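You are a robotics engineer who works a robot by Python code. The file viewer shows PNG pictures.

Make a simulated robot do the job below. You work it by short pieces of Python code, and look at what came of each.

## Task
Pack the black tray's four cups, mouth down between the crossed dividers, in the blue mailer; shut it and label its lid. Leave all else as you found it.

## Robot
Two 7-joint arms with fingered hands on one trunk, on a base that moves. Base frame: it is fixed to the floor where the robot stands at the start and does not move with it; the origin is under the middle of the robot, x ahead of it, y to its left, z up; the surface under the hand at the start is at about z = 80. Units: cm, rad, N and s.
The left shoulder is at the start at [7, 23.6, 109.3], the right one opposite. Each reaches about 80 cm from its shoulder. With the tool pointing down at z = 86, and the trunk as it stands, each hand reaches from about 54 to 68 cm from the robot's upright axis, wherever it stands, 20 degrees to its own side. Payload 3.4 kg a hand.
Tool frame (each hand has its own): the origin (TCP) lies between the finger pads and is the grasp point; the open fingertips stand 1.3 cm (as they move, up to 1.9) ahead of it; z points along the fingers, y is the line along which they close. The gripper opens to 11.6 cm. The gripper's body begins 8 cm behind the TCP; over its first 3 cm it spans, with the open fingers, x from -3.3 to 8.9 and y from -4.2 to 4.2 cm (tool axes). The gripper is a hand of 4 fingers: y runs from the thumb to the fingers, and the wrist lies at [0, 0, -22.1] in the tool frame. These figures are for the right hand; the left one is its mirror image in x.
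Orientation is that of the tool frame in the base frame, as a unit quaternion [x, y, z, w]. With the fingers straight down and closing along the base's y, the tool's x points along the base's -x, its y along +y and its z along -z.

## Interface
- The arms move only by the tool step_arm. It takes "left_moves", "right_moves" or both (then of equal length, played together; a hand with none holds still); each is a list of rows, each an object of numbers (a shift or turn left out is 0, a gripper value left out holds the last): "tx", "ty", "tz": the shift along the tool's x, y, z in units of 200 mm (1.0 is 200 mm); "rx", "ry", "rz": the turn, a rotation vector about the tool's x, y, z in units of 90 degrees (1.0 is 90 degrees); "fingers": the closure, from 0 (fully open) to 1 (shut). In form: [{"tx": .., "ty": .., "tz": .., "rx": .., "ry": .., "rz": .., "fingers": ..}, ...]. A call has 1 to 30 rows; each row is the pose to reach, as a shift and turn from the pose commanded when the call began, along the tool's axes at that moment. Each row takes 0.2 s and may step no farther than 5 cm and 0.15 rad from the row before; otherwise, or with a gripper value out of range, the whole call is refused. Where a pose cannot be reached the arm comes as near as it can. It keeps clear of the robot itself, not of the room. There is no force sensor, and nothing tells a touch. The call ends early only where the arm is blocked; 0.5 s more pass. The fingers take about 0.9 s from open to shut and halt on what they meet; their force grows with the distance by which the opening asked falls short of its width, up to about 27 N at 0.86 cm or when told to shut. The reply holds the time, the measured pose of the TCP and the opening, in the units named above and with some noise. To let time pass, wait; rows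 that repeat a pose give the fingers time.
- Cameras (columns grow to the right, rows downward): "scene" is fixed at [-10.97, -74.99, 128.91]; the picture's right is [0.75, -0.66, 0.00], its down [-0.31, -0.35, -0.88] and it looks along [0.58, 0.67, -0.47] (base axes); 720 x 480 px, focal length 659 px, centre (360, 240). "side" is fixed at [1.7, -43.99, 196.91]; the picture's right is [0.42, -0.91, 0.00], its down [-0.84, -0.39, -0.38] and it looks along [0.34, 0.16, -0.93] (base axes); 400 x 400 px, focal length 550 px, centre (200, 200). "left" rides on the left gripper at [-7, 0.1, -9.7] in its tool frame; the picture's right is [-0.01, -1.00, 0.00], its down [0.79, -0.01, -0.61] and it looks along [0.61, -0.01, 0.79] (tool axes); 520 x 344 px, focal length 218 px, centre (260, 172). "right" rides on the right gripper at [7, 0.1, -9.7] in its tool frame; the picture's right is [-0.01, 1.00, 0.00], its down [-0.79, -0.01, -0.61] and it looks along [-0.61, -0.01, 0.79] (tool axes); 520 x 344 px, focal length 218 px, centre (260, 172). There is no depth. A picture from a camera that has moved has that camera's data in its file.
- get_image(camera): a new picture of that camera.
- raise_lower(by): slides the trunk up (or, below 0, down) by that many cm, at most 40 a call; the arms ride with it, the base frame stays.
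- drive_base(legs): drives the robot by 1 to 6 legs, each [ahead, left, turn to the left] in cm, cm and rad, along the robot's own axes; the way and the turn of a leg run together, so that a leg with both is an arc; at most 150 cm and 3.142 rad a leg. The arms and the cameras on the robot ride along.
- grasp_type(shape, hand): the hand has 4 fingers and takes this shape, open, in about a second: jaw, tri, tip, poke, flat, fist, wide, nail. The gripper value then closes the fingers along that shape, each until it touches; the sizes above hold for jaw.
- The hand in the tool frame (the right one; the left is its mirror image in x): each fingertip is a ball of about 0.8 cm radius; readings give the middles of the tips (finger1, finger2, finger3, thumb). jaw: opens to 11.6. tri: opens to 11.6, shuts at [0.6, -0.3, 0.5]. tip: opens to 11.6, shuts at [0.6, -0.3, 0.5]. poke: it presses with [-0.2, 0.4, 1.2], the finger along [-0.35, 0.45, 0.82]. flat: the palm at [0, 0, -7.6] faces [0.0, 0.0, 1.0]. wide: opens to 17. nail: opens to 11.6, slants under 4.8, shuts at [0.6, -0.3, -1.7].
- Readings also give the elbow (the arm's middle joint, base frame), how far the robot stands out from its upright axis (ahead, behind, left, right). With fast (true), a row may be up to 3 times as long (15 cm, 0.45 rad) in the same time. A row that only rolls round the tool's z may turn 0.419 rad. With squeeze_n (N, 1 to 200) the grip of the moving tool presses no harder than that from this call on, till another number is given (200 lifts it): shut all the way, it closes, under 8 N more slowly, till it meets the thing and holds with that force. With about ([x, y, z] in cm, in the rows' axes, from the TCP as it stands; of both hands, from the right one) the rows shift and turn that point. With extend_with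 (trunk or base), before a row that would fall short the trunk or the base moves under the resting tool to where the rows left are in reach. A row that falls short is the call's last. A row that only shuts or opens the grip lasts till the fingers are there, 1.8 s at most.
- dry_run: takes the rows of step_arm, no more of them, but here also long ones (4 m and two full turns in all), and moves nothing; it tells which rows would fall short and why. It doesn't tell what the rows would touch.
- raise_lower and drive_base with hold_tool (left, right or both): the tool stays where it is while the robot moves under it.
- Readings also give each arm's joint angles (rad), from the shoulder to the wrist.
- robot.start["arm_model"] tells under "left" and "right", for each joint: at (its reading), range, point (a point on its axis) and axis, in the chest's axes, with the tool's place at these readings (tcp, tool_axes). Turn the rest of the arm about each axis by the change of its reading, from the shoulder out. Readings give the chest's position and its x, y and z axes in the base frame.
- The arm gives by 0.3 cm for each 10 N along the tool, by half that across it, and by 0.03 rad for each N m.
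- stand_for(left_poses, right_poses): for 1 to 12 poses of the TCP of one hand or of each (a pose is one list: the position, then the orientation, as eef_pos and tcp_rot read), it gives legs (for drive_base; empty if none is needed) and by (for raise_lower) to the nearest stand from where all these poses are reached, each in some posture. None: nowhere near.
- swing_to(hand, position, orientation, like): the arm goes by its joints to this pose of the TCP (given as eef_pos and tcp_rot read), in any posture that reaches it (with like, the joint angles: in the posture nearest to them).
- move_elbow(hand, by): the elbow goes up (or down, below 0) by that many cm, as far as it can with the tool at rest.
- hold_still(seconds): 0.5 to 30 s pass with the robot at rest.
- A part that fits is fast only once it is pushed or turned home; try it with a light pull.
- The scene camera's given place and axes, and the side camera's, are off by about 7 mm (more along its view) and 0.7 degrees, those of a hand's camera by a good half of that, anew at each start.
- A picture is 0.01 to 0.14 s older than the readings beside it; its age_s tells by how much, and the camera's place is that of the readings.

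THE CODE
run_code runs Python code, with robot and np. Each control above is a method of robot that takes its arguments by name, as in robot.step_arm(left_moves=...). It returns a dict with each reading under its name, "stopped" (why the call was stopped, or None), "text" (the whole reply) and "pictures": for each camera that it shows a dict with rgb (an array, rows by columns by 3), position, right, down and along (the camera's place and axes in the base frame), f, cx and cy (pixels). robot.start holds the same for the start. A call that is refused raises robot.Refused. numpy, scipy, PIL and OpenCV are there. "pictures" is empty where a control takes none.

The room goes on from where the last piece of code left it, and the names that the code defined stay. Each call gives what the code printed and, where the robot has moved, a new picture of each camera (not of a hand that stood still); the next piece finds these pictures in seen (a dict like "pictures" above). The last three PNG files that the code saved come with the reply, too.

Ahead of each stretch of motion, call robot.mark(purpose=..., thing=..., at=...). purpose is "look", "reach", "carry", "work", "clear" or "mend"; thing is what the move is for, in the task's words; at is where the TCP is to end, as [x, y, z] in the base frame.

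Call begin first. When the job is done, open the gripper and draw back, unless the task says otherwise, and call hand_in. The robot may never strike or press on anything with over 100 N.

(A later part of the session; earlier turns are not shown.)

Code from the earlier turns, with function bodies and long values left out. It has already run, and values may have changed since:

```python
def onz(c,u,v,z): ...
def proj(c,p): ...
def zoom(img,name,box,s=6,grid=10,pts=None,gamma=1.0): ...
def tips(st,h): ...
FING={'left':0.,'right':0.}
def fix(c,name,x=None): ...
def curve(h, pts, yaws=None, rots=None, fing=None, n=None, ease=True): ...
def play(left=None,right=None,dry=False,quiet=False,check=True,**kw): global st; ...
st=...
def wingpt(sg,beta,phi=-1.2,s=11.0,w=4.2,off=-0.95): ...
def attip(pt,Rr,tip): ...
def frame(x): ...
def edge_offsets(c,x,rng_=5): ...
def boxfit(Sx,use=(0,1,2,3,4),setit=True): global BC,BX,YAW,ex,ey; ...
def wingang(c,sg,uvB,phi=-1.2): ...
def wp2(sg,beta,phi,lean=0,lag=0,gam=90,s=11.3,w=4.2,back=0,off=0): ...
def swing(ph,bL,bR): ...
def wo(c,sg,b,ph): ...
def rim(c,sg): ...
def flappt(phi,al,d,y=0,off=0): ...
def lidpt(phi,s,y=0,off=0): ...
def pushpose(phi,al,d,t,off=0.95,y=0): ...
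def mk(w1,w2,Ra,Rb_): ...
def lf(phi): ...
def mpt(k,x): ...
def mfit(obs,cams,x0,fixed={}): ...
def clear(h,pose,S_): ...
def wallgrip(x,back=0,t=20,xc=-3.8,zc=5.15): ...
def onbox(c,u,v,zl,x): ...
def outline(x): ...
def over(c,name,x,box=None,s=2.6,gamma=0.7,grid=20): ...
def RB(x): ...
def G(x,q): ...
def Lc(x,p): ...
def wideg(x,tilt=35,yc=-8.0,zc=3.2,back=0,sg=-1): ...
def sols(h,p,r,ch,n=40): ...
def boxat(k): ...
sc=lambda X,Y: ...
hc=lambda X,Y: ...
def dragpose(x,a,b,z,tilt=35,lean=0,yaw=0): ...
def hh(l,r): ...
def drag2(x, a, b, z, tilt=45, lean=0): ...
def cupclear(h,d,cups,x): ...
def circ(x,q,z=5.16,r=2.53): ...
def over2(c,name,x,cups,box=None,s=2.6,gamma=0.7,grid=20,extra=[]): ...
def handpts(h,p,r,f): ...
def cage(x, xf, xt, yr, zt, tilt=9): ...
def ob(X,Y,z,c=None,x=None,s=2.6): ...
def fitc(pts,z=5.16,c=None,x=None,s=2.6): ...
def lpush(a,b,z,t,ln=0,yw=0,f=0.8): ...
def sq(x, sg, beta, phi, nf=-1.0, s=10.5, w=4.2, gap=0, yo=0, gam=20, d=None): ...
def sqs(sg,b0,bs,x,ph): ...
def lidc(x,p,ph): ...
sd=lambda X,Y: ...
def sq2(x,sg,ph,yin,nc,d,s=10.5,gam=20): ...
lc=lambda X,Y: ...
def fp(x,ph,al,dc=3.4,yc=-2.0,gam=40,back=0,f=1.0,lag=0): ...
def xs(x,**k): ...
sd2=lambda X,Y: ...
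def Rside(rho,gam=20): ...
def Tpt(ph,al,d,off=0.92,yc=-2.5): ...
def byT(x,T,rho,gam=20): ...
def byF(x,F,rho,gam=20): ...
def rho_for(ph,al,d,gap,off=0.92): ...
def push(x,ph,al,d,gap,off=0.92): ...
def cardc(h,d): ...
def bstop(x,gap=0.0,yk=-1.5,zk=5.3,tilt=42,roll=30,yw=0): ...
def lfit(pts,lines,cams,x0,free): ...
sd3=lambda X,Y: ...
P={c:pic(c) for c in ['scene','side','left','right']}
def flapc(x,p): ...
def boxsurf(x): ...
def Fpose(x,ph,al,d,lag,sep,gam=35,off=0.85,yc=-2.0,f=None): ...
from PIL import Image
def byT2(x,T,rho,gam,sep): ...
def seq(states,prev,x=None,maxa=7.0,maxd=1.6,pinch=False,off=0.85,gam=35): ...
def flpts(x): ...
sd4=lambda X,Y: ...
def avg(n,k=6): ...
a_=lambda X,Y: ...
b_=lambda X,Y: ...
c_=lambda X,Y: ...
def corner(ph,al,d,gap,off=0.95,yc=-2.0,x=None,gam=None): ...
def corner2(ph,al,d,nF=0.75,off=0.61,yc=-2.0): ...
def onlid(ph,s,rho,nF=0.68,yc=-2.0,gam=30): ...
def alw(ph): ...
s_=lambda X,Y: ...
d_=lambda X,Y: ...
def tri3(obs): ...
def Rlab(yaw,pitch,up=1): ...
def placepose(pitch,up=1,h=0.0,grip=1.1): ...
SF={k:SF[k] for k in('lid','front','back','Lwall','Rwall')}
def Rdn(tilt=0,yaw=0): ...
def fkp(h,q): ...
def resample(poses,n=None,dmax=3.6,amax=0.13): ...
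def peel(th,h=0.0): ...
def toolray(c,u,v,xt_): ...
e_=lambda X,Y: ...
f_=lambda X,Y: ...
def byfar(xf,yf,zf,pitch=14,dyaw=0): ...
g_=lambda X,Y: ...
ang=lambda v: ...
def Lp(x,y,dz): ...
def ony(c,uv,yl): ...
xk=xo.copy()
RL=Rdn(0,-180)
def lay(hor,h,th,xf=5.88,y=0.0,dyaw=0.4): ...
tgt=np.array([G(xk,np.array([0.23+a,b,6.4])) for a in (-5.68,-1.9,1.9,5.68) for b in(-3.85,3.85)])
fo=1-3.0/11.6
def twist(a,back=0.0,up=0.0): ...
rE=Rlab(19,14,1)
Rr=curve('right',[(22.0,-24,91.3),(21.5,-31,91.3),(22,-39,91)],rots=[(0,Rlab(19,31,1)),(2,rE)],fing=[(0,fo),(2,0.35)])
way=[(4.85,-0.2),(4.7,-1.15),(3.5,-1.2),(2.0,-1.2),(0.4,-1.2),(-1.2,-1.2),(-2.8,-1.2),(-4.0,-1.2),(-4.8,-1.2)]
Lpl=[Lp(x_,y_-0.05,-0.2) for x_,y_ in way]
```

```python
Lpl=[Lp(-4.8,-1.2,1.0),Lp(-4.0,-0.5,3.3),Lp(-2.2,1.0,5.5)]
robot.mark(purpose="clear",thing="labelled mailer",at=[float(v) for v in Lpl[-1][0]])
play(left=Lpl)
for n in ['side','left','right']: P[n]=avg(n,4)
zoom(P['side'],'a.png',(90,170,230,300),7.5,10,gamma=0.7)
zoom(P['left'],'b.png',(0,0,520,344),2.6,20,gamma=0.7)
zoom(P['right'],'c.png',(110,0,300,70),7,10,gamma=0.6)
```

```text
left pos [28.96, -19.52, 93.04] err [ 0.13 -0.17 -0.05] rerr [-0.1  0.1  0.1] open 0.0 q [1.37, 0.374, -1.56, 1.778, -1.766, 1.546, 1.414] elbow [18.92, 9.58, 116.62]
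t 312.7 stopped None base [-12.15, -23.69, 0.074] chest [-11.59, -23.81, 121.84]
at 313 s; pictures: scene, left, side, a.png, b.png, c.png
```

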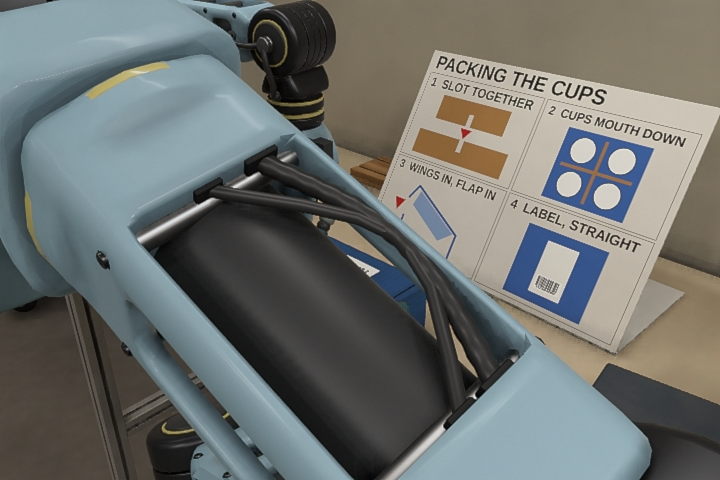

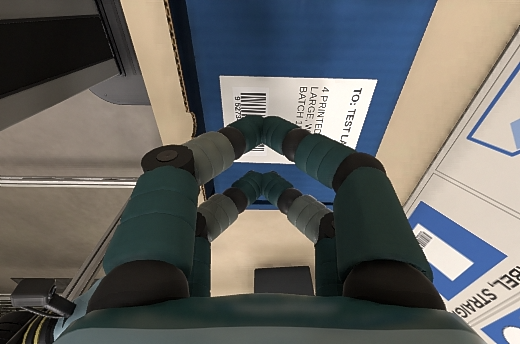

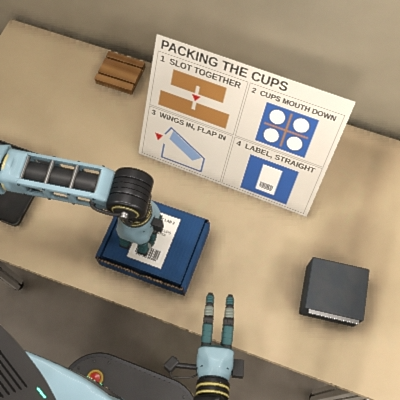

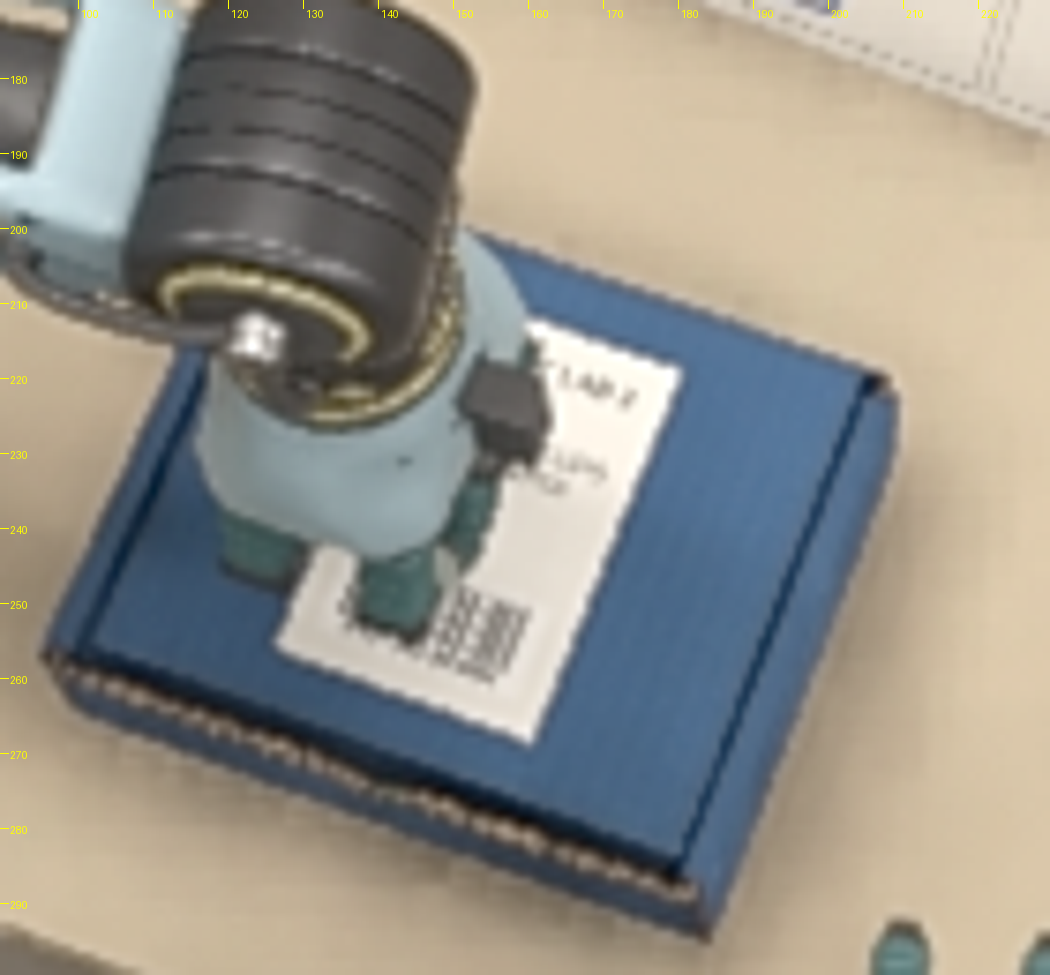

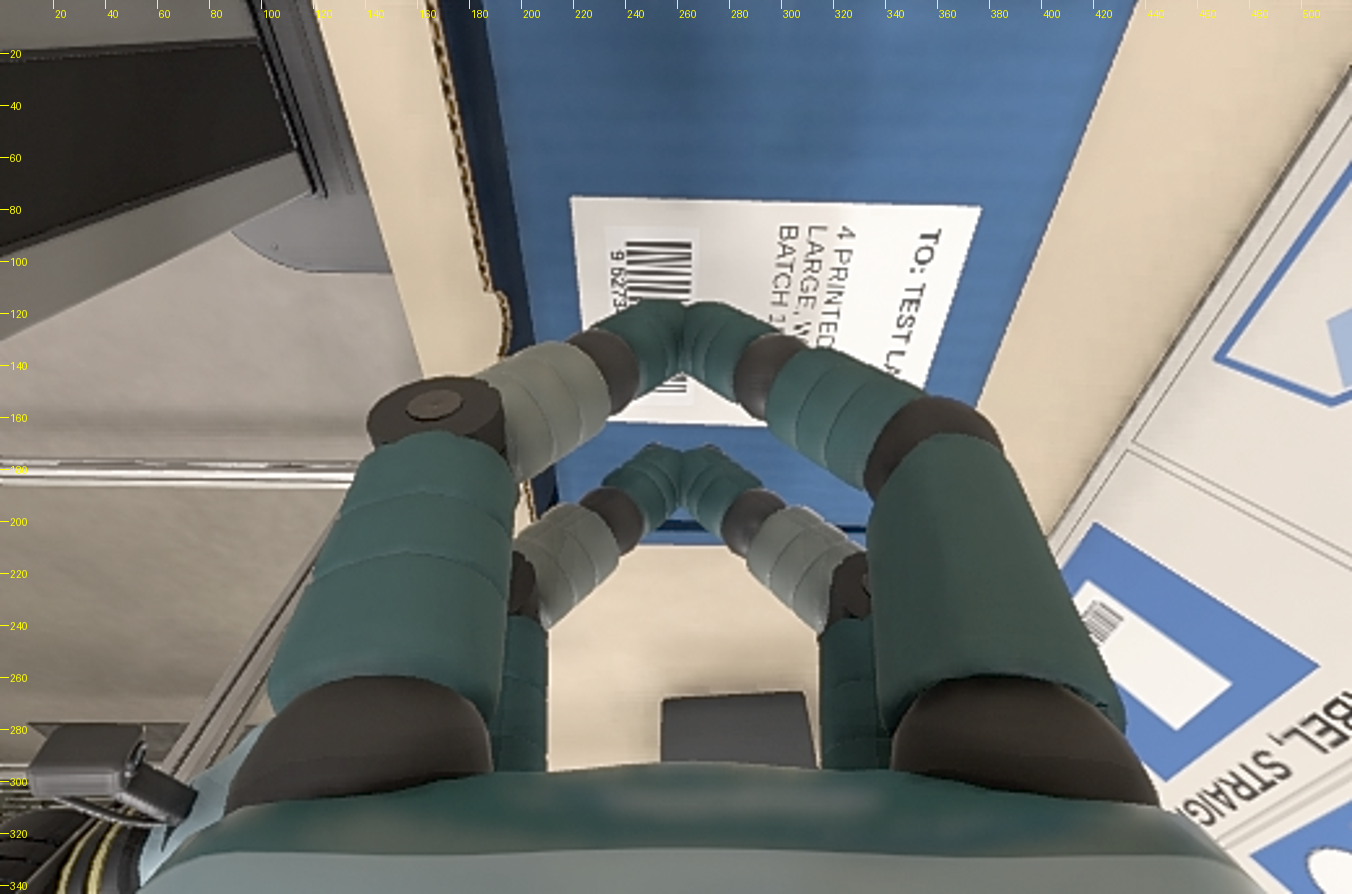

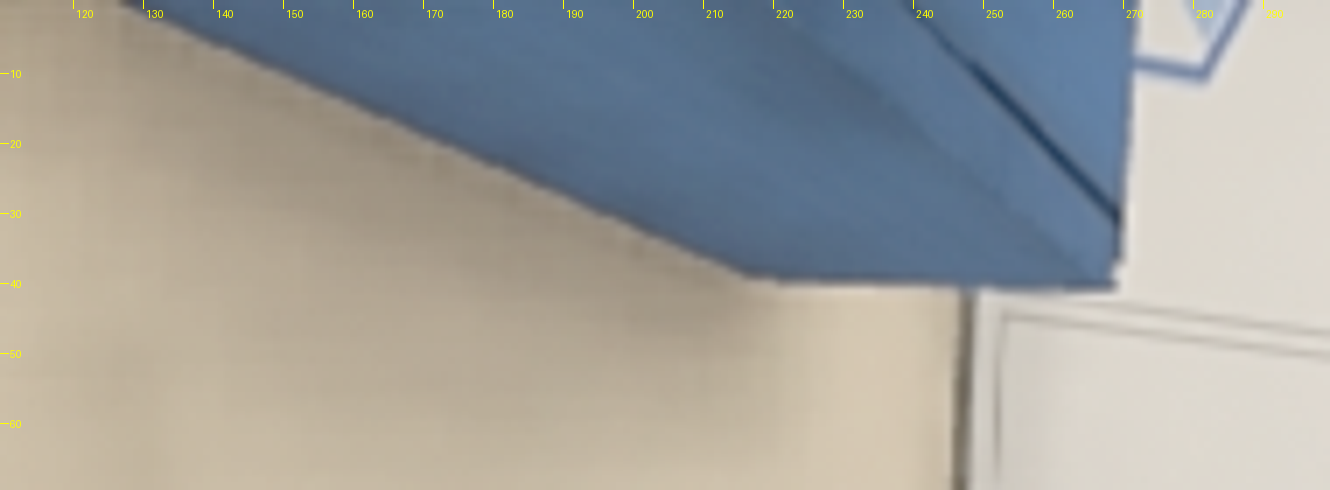

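```python
cD=fix(P['side'],'side'); cL=fix(P['left'],'left')
f1=lambda c,fn,uvs,z:[Lc(xk,onz(c,*fn(*uv),80.13+z))[:2].round(2).tolist() for uv in uvs]
print('side: back edge',f1(cD,g_,[(600,272),(860,367)],6.42),'front wall mid',f1(cD,g_,[(200,711),(600,857)],6.37),'lid front',f1(cD,g_,[(200,680),(600,826)],6.1),'side wall ends',f1(cD,g_,[(897,397),(700,890)],6.37))
print('left: back edge',f1(cL,hc,[(1135,5),(980,395)],6.42),'front wall mid',f1(cL,hc,[(440,30),(485,270)],6.37),'lid front',f1(cL,hc,[(487,20),(535,320)],6.1),'label',f1(cL,hc,[(570,196),(981,207),(928,385),(700,424)],6.3))
```

```text
side: back edge [[8.08, -0.63], [7.91, -8.7]] front wall mid [[-7.92, 5.06], [-7.96, -6.86]] lid front [[-7.04, 5.48], [-7.09, -6.51]] side wall ends [[7.43, -10.0], [-7.87, -9.75]]
left: back edge [[8.22, 8.03], [8.18, -2.52]] front wall mid [[-7.93, 7.41], [-7.99, 1.64]] lid front [[-6.85, 7.61], [-6.79, -0.07]] label [[-5.24, 3.73], [6.23, 3.56], [6.36, -2.21], [-1.37, -3.93]]
at 313 s; pictures: none, as the robot has not moved
```

```python
rF=Rlab(16,15,1); fR=FING['right']; ballT=np.array([-1.9,-4.6,0.45]); print(np.array(st['right_fingertips']))
def Rf(dx,y=-3.6,z=5.5): return (G(xk,np.array([-8.89+dx,y,z]))-rF.apply(ballT),rF,fR)
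def Lb(dx,z=6.3,y=-3.0): return (G(xk,np.array([10.03+dx,y,z])),RL,1.0)
Lpl=curve('left',[G(xk,np.array([4.0,-0.8,12.3])),Lb(0.3,10.5,-2.6)[0],Lb(1.0,7.6)[0],Lb(0.7)[0]],n=7)
Rr=curve('right',[Rf(-1.8,-12,6.0)[0],Rf(-1.5,-5.5,5.6)[0],Rf(-0.7)[0]],rots=[(2,rF)],n=7)
xs_=xk.copy()
print([min(clear('left',p_,SF).values()) for p_ in Lpl],[min(clear('right',p_,SF).values()) for p_ in Rr],min(cardc('left',p_) for p_ in Lpl))
Lpl+=[Lb(0.1),Lb(-0.3),Lb(-0.6)]; Rr+=[Rf(-0.1),Rf(0.2),Rf(0.4)]
print([round(np.linalg.norm(a[0]-b[0]),1) for a,b in zip(Lpl[:-1],Lpl[1:])])
play(left=Lpl,right=Rr,dry=True)
```

```text
[[ 1.93  4.52  0.51]
 [-1.9   4.52  0.57]
 [-1.85 -4.65  0.49]
 [ 1.81 -4.55  0.52]]
[5.4, 5.0, 4.6, 4.1, 3.6, 2.6, 1.0] [4.7, 3.2, 2.8, 1.9, 1.9, 1.7, 1.0] 7.8
[np.float64(2.6), np.float64(2.5), np.float64(2.6), np.float64(2.5), np.float64(2.4), np.float64(2.5), np.float64(0.6), np.float64(0.4), np.float64(0.3)]
every row is in reach
left fingertips at the last pose, as now bent (base frame): [[40.0, -20.5, 86.0], [40.3, -24.3, 86.0], [41.3, -24.2, 86.0], [41.0, -20.5, 86.1]]
right fingertips at the last pose, as now bent (base frame): [[24.2, -20.1, 94.4], [25.2, -23.8, 94.4], [23.0, -24.4, 85.6], [22.0, -20.9, 85.6]]
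at 313 s; pictures: scene, side
```

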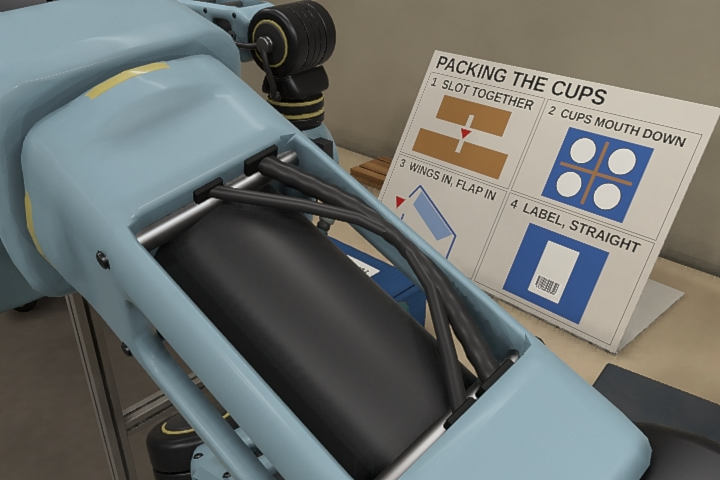

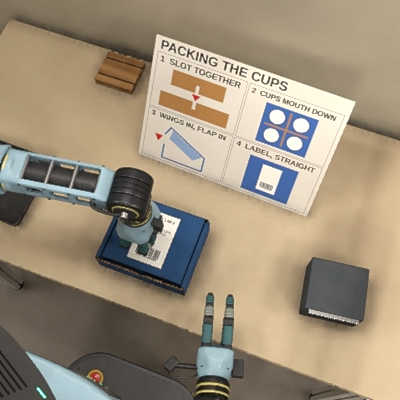

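```python
robot.mark(purpose="mend",thing="mailer's front and back walls, which lean out",at=[float(v) for v in Lpl[-1][0]])
play(left=Lpl,right=Rr)
print(Lc(xk,tips(st,'right')).round(2),Lc(xk,tips(st,'left')).round(2))
for n in ['side','left','right']: P[n]=avg(n,4)
zoom(P['side'],'a.png',(90,170,230,300),7.5,10,gamma=0.7)
zoom(P['left'],'b.png',(0,0,520,344),2.6,20,gamma=0.7)
zoom(P['right'],'c.png',(0,0,520,344),2.6,20,gamma=0.6)
```

```text
left pos [40.81, -22.37, 86.51] err [0.07 0.05 0.08] rerr [ 0.1 -0.2 -0.1] open 0.0 q [1.302, 0.003, -1.59, 0.958, -1.785, 1.4, 0.986] elbow [20.0, -0.49, 114.41]
right pos [22.91, -22.27, 90.29] err [-0.22  0.13  0.1 ] rerr [-0.2  0.3  0.1] open 7.67 q [0.115, 0.557, -1.443, 2.168, 2.053, 1.29, -1.714] elbow [0.86, -58.6, 97.32]
t 315.1 stopped None base [-12.15, -23.69, 0.074] chest [-11.63, -23.8, 121.79]
[[-7.07  0.79 14.38]
 [-6.24 -2.95 14.37]
 [-8.71 -3.42  5.55]
 [-9.39  0.18  5.63]] [[ 9.14 -1.06  6.  ]
 [ 9.07 -4.85  5.98]
 [ 9.98 -4.82  5.96]
 [ 9.99 -1.14  6.12]]
at 315 s; pictures: scene, right, left, side, a.png, b.png, c.png
```

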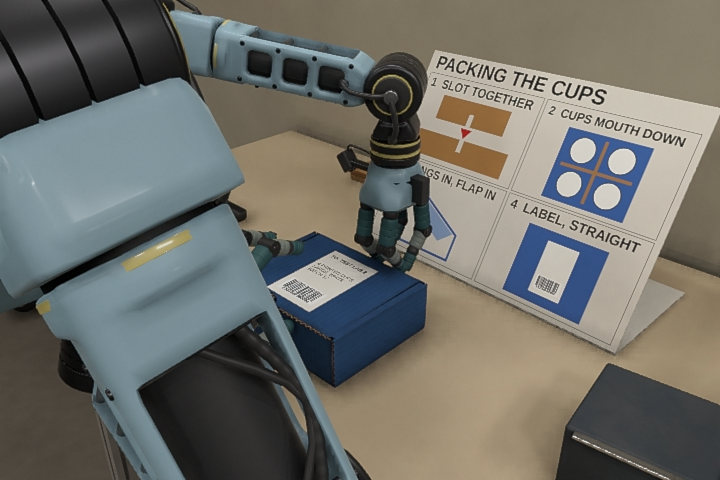

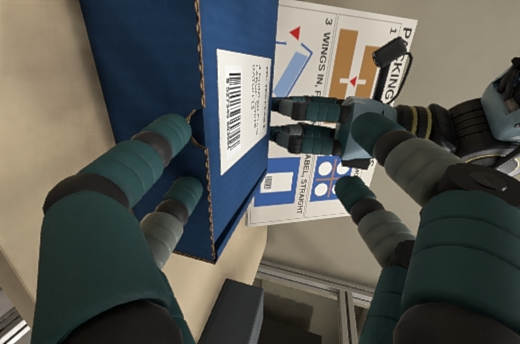

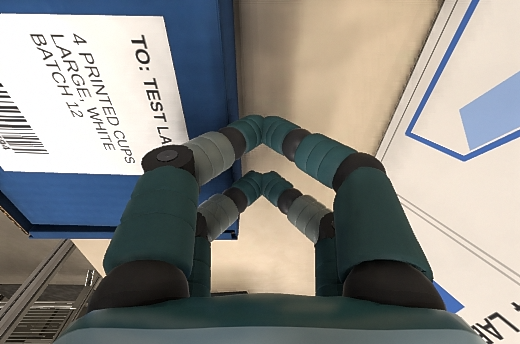

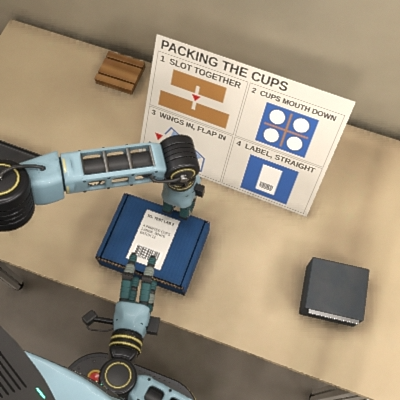

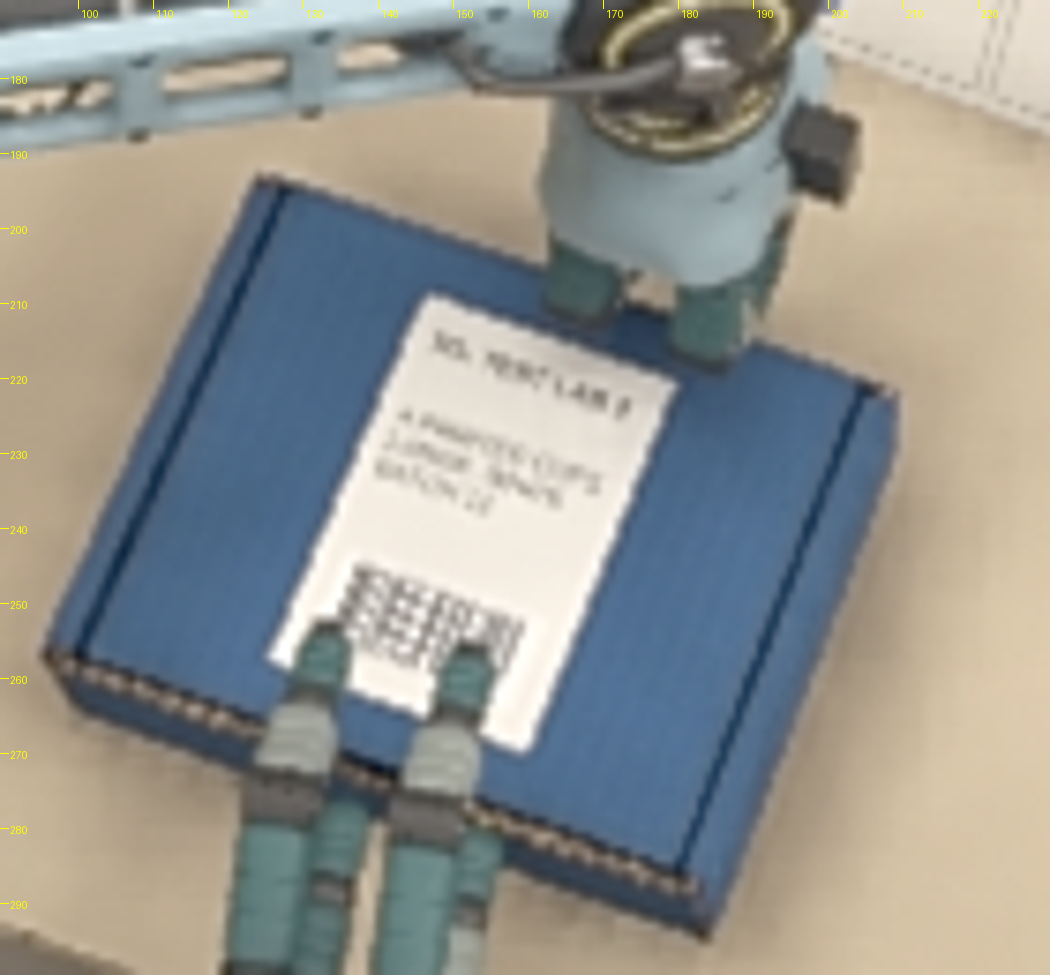

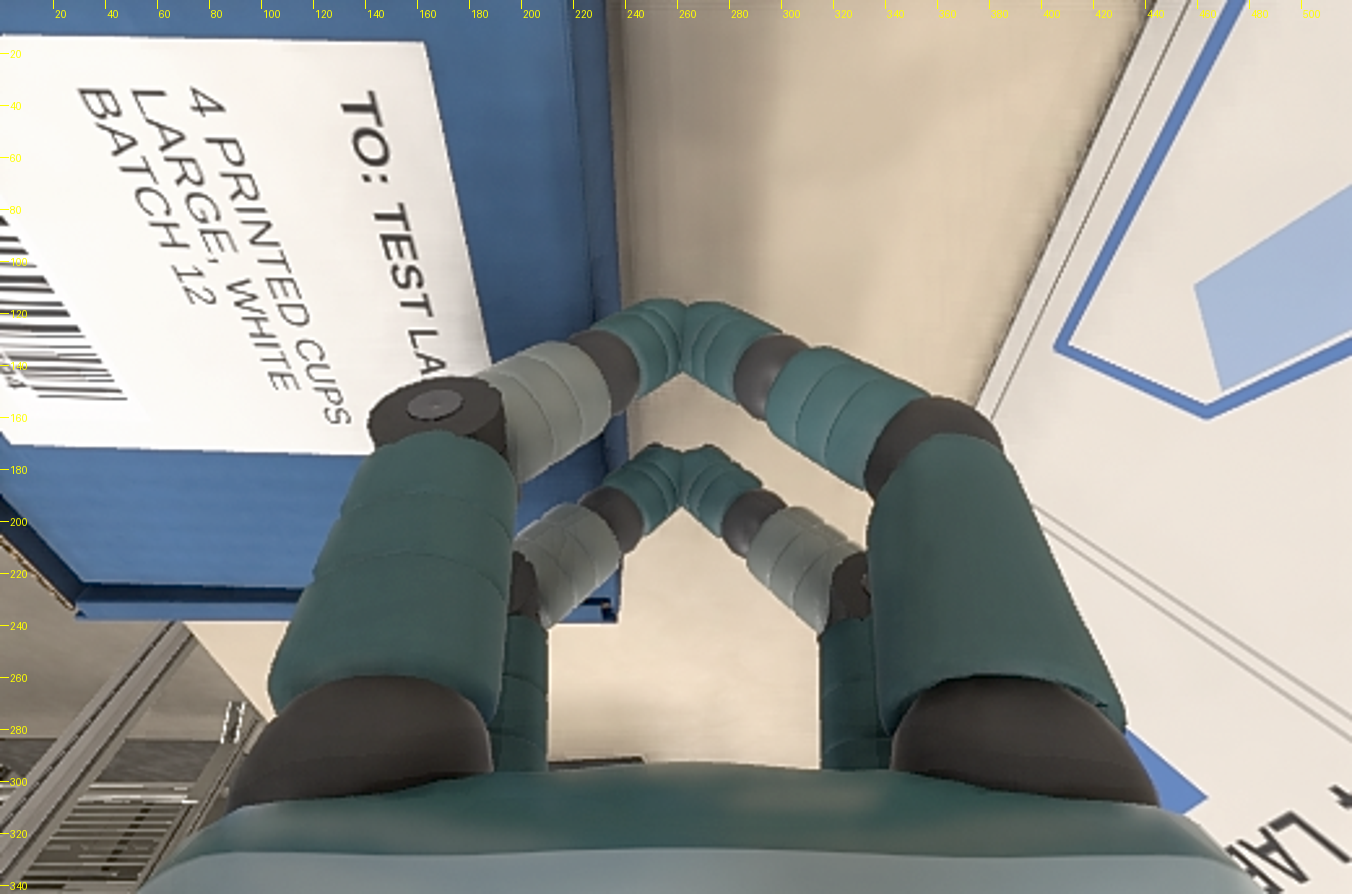

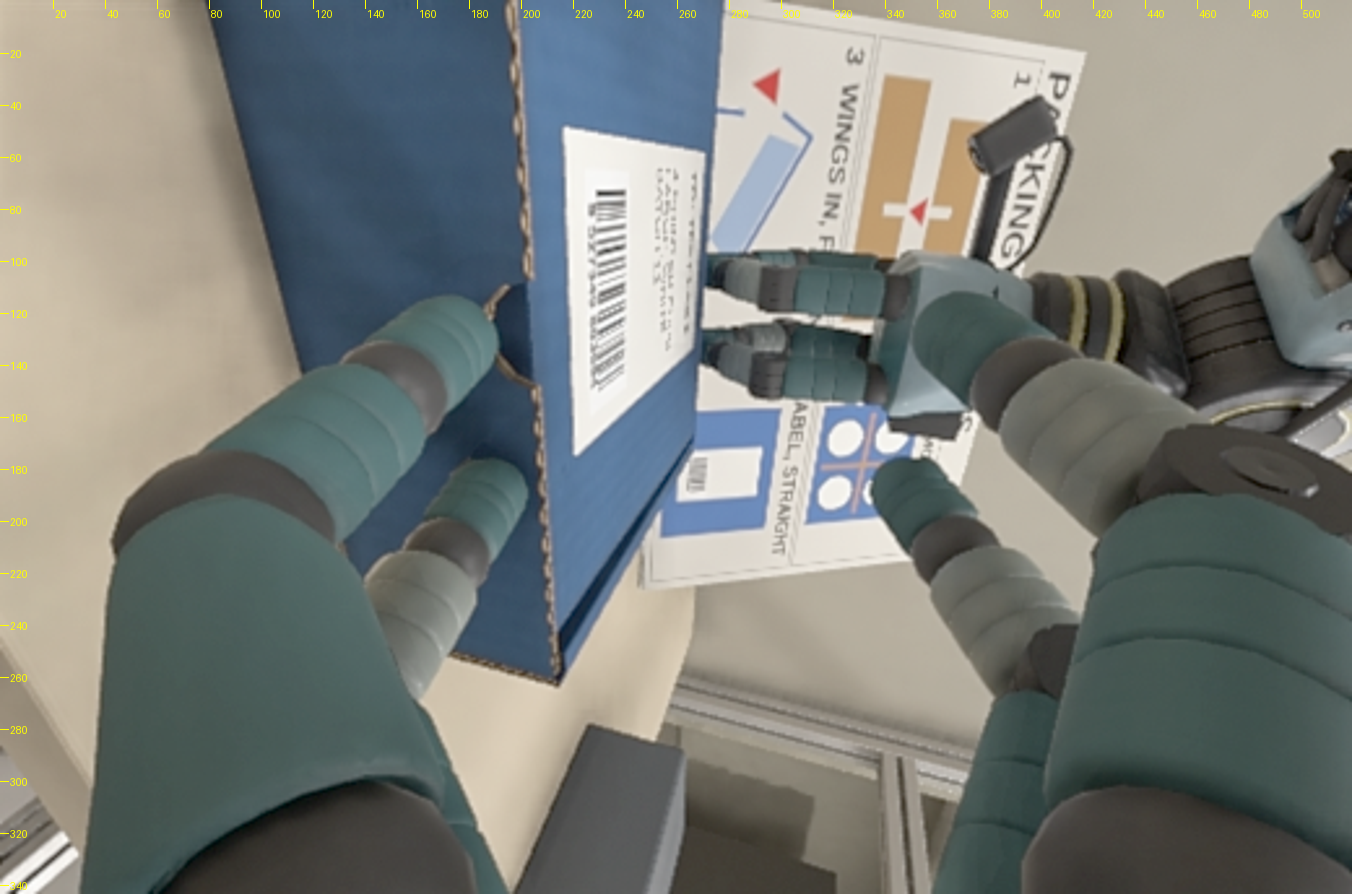

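```python
Lpl=curve('left',[Lb(0.8,7.2)[0],Lb(0.5,11.5,-1.5)[0],G(xk,np.array([6.5,7,17.5])),G(xk,np.array([4,14,19.5]))],fing=[(1,1.0),(3,0.0)])
Rr=curve('right',[Rf(-1.4)[0],Rf(-2.2,-9,6.0)[0],(21.3,-40,91.5)],rots=[(0,rF),(2,Rlab(16,13,1))],fing=[(1,fR),(2,0.0)],n=len(Lpl))
print(len(Lpl),[min(clear('left',p_,SF).values()) for p_ in Lpl],[min(clear('right',p_,SF).values()) for p_ in Rr],min(cardc('left',p_) for p_ in Lpl),[(lambda c:(c[0][:,2]-c[1]).min().round(1))(handpts('right',*p_)) for p_ in Rr])
robot.mark(purpose="clear",thing="packed and labelled mailer",at=[float(v) for v in Lpl[-1][0]])
play(left=Lpl,right=Rr)
for n in ['side','left','right']: P[n]=avg(n,4)
zoom(P['side'],'a.png',(90,170,230,300),7.5,10,gamma=0.7)
zoom(P['left'],'b.png',(0,0,520,344),2.6,20,gamma=0.7)
S0=robot.start['pictures']['side']['rgb']
Image.fromarray(np.hstack([S0,P['side']['rgb']])).resize((1600,800),Image.LANCZOS).save('c.png')
```

```text
9 [1.7, 3.5, 5.3, 7.2, 8.7, 9.9, 11.0, 11.7, 12.1] [1.8, 2.1, 2.3, 2.5, 3.5, 3.8, 4.8, 6.3, 8.0] 8.1 [np.float64(84.9), np.float64(85.1), np.float64(85.3), np.float64(85.2), np.float64(85.1), np.float64(84.9), np.float64(84.6), np.float64(84.4), np.float64(84.2)]
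left pos [33.94, -5.84, 99.45] err [-0.05  0.06 -0.18] rerr [-0.1 -0.1  0.1] open 11.45 q [1.466, 0.728, -1.447, 1.794, -1.635, 1.639, 1.068] elbow [14.62, 17.91, 119.66]
right pos [21.48, -40.11, 91.46] err [ 0.18 -0.11 -0.04] rerr [-0.1  0.2  0. ] open 11.6 q [0.038, 1.302, -1.456, 2.433, 1.822, 1.199, -1.194] elbow [-0.79, -72.29, 111.98]
t 317.6 stopped None base [-12.15, -23.69, 0.074] chest [-11.6, -23.8, 121.84]
at 318 s; pictures: scene, right, left, side, a.png, b.png, c.png
```

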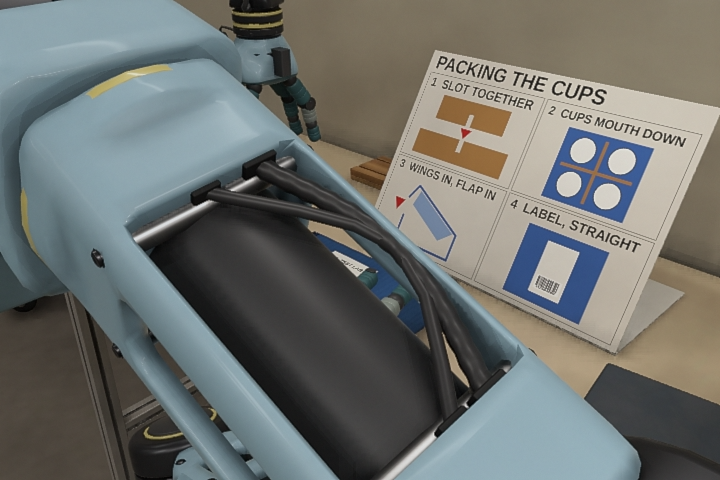

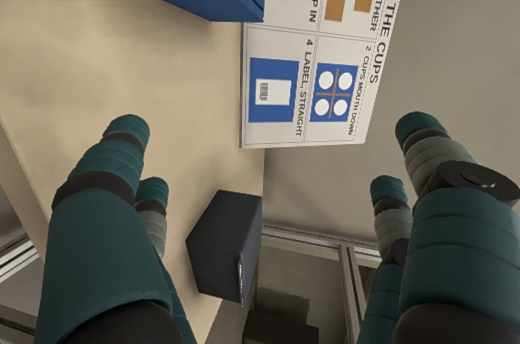

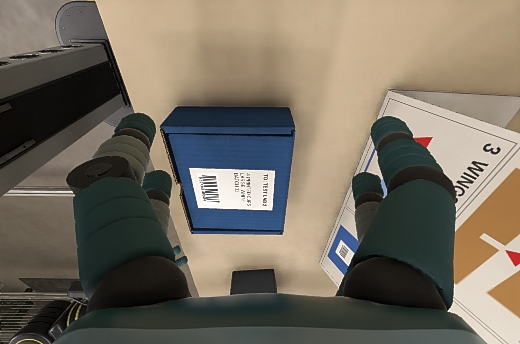

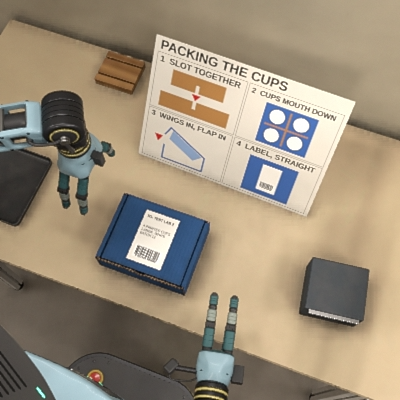

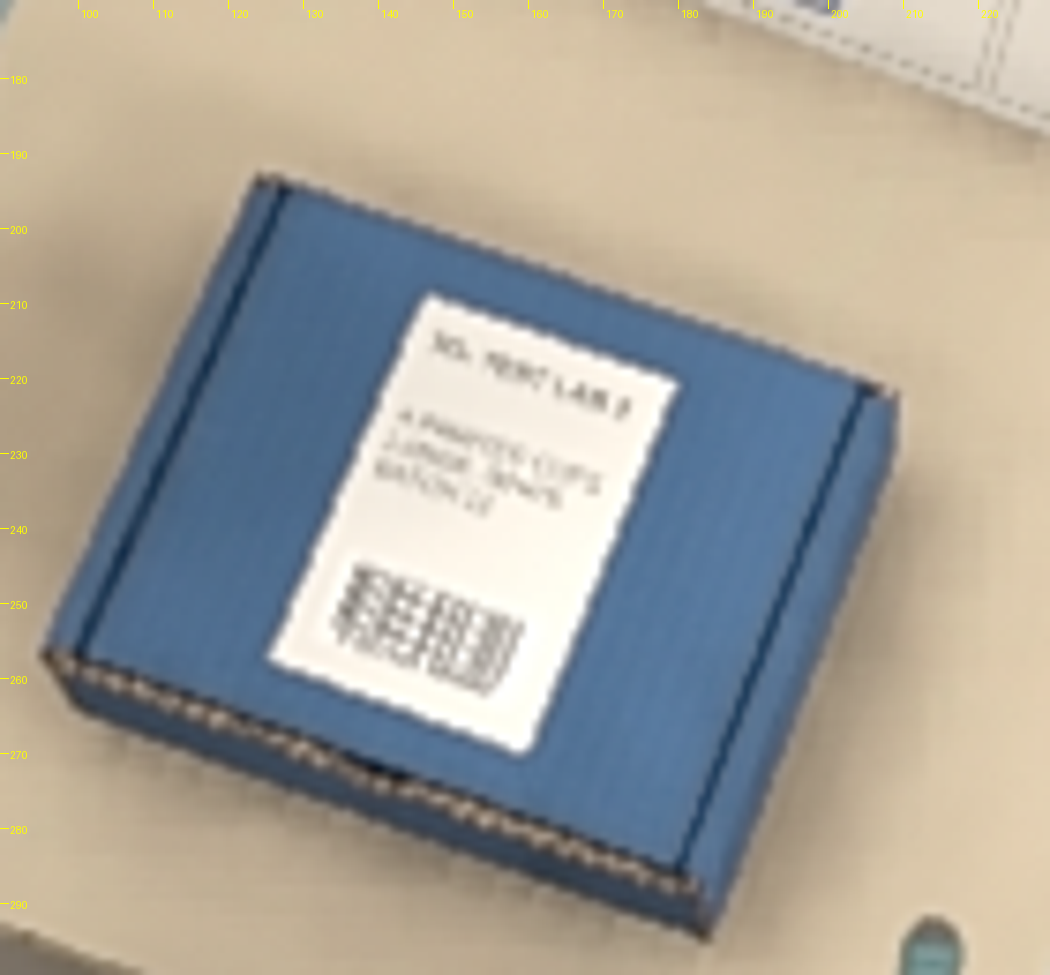

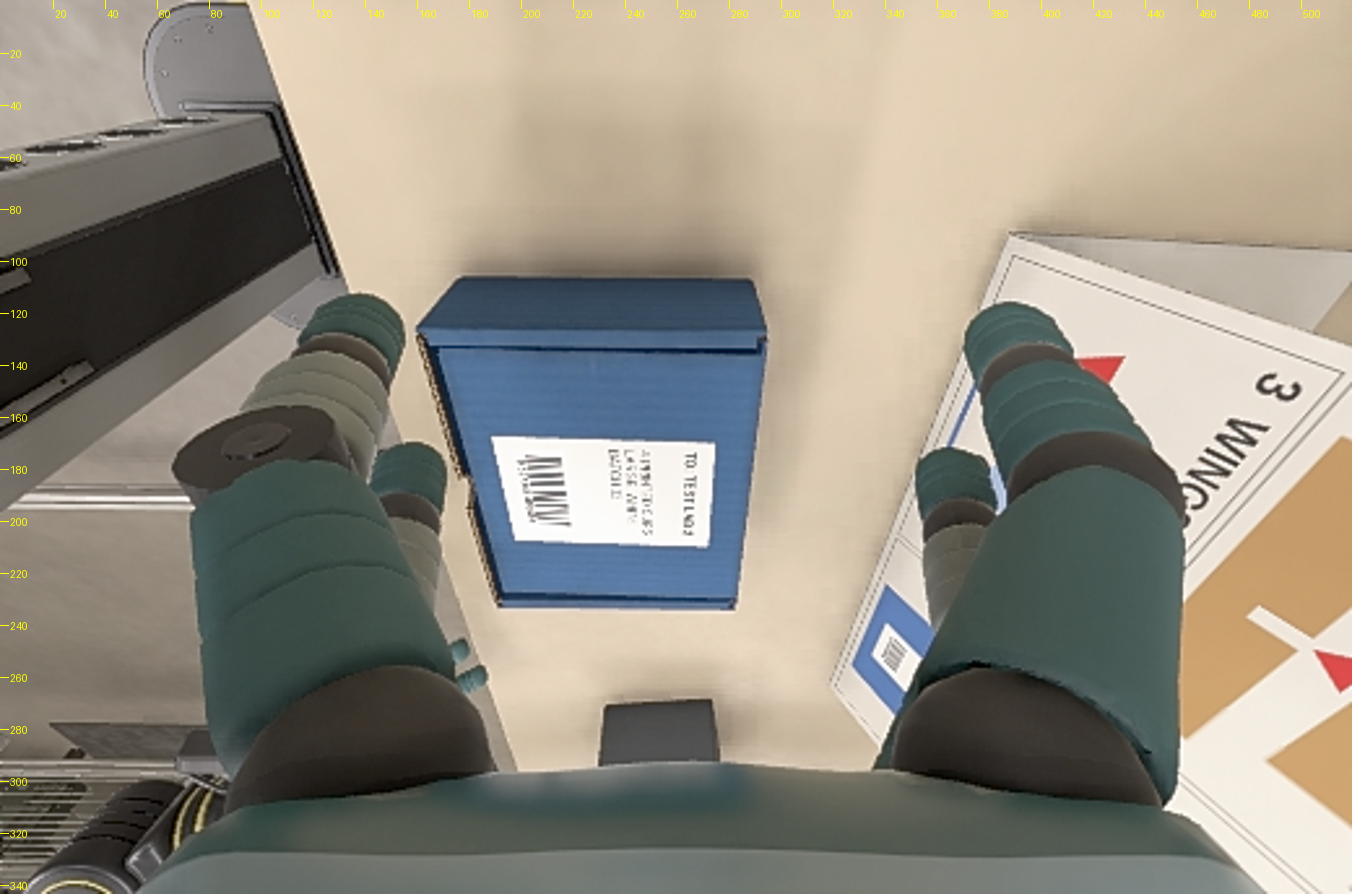

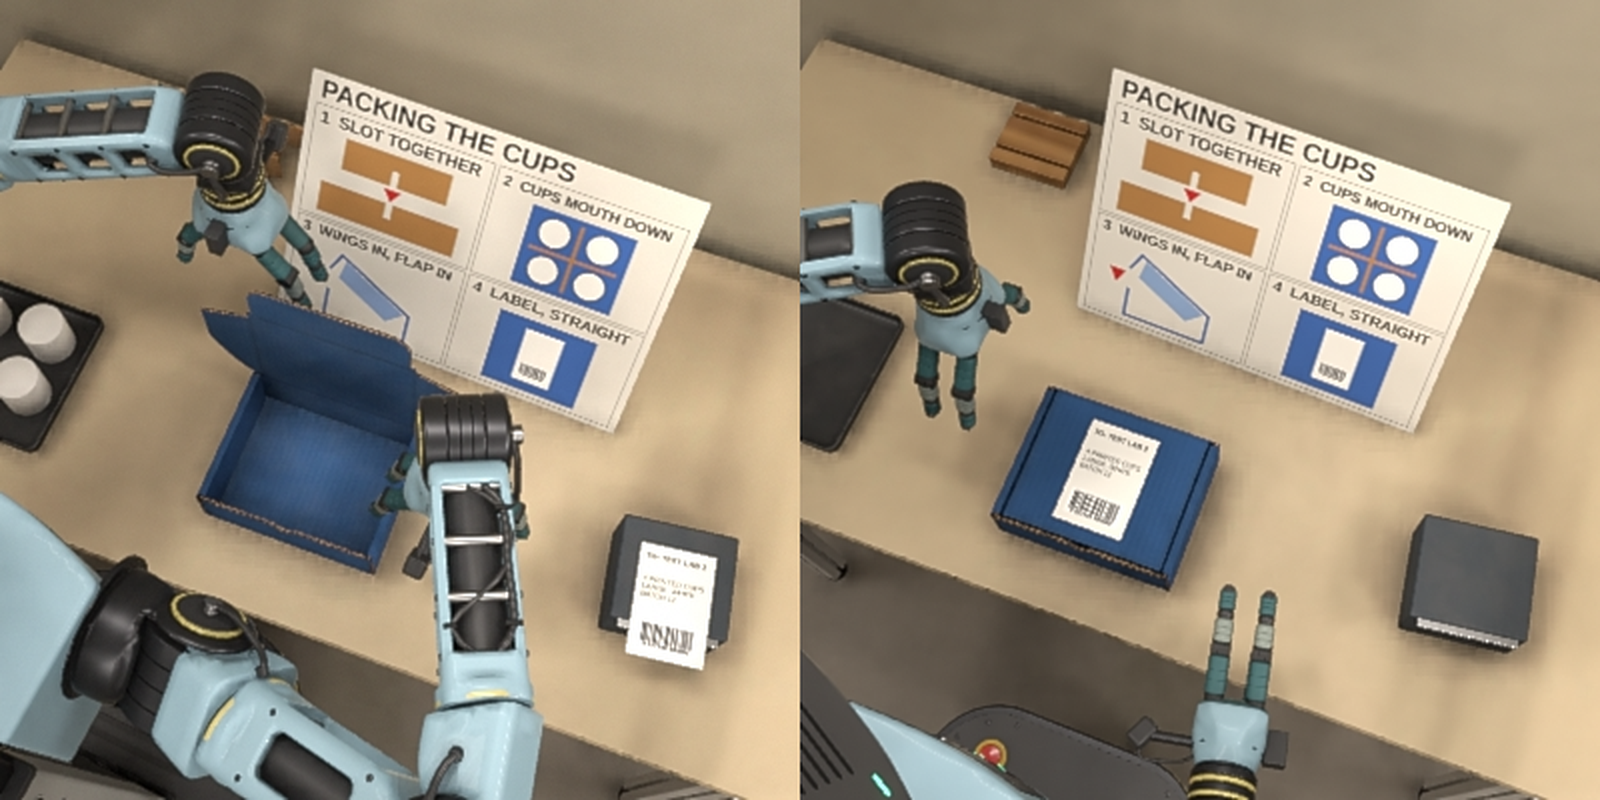

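```python
A0=P['left']['rgb'].astype(float); B0=P['side']['rgb'].astype(float)
robot.hold_still(seconds=4)
for n in ['side','left']: P[n]=avg(n,4)
print('change left',np.abs(P['left']['rgb']-A0)[100:240,155:300].max(),'side',np.abs(P['side']['rgb']-B0)[185:300,90:215].max())
cD=fix(P['side'],'side')
Lq=np.array(f1(cD,g_,[(428,293),(679,382),(527,755),(267,658)],6.3)); Bq=np.array(f1(cD,g_,[(284,190),(864,392),(680,872),(80,652)],6.3))
print('label',Lq.tolist(),'centre offset',(Lq.mean(0)-Bq.mean(0)).round(2))
print('label yaw',np.round(ang((Lq[0]+Lq[1]-Lq[2]-Lq[3])),1),'lid yaw',np.round(ang(Bq[0]+Bq[1]-Bq[2]-Bq[3]),1))
print('mailer centre',G(xk,np.r_[Bq.mean(0),0]).round(1),'start (32.9,-19.9)')
zoom(P['left'],'a.png',(145,95,310,245),7,10,gamma=0.6)
```

```text
change left 141.0 side 25.0
label [[5.81, 3.82], [5.74, -3.97], [-5.96, -3.91], [-5.86, 3.92]] centre offset [0.04 0.02]
label yaw -0.4 lid yaw 0.2
mailer centre [ 31.  -20.2  80.1] start (32.9,-19.9)
at 322 s; pictures: scene, side, a.png
```

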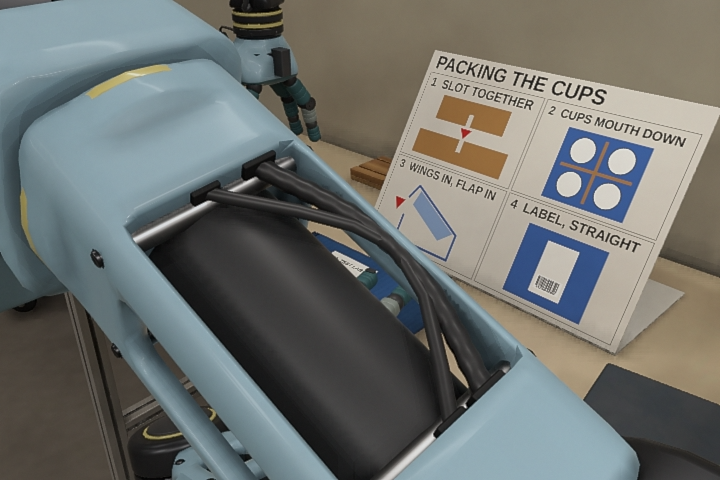

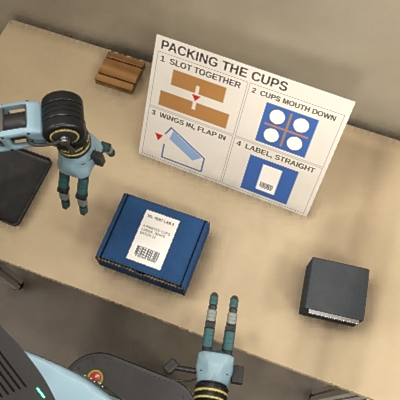

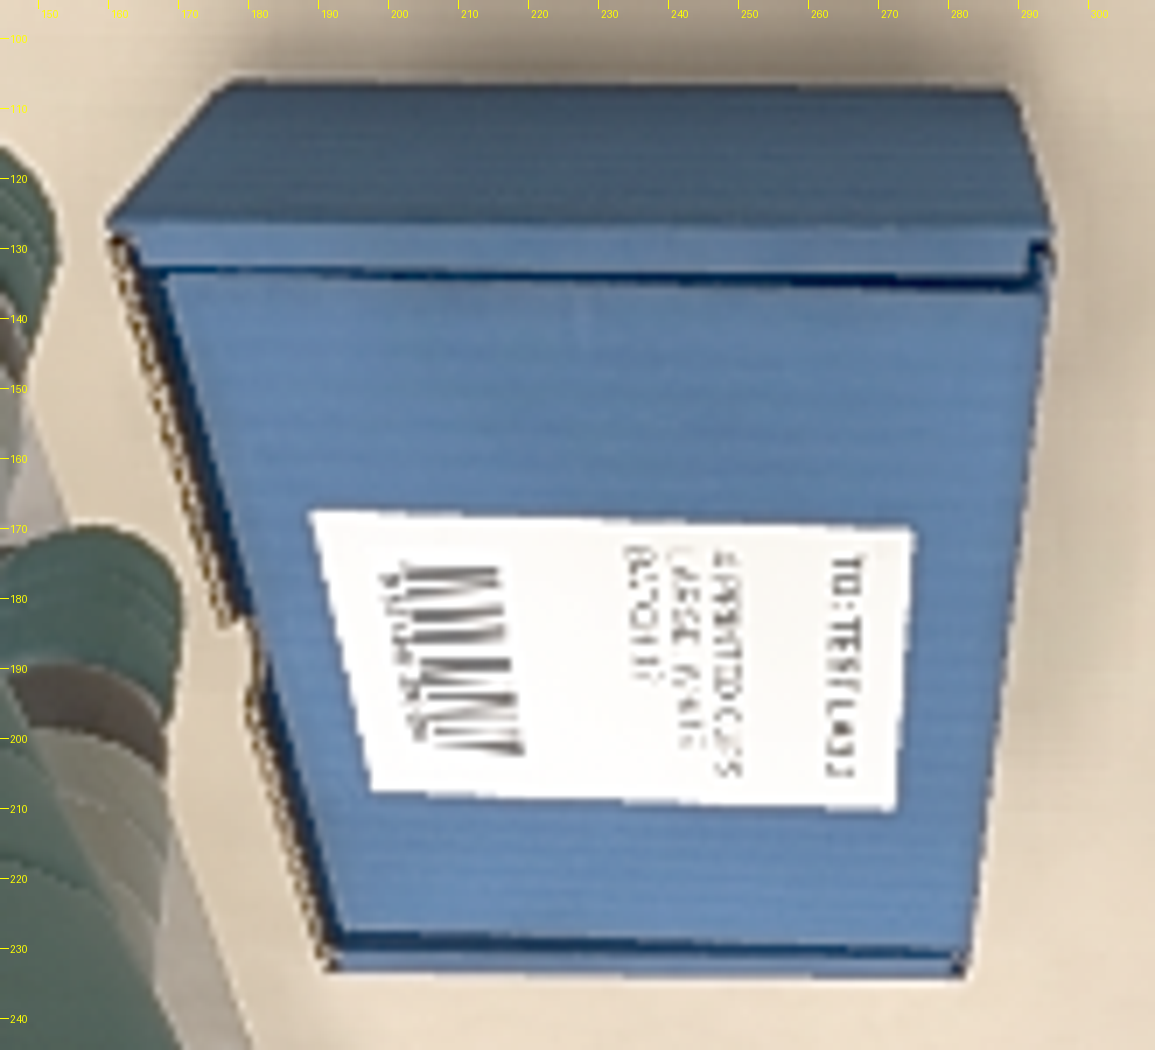

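Request:
hand_in()

```text
Handed in.
```

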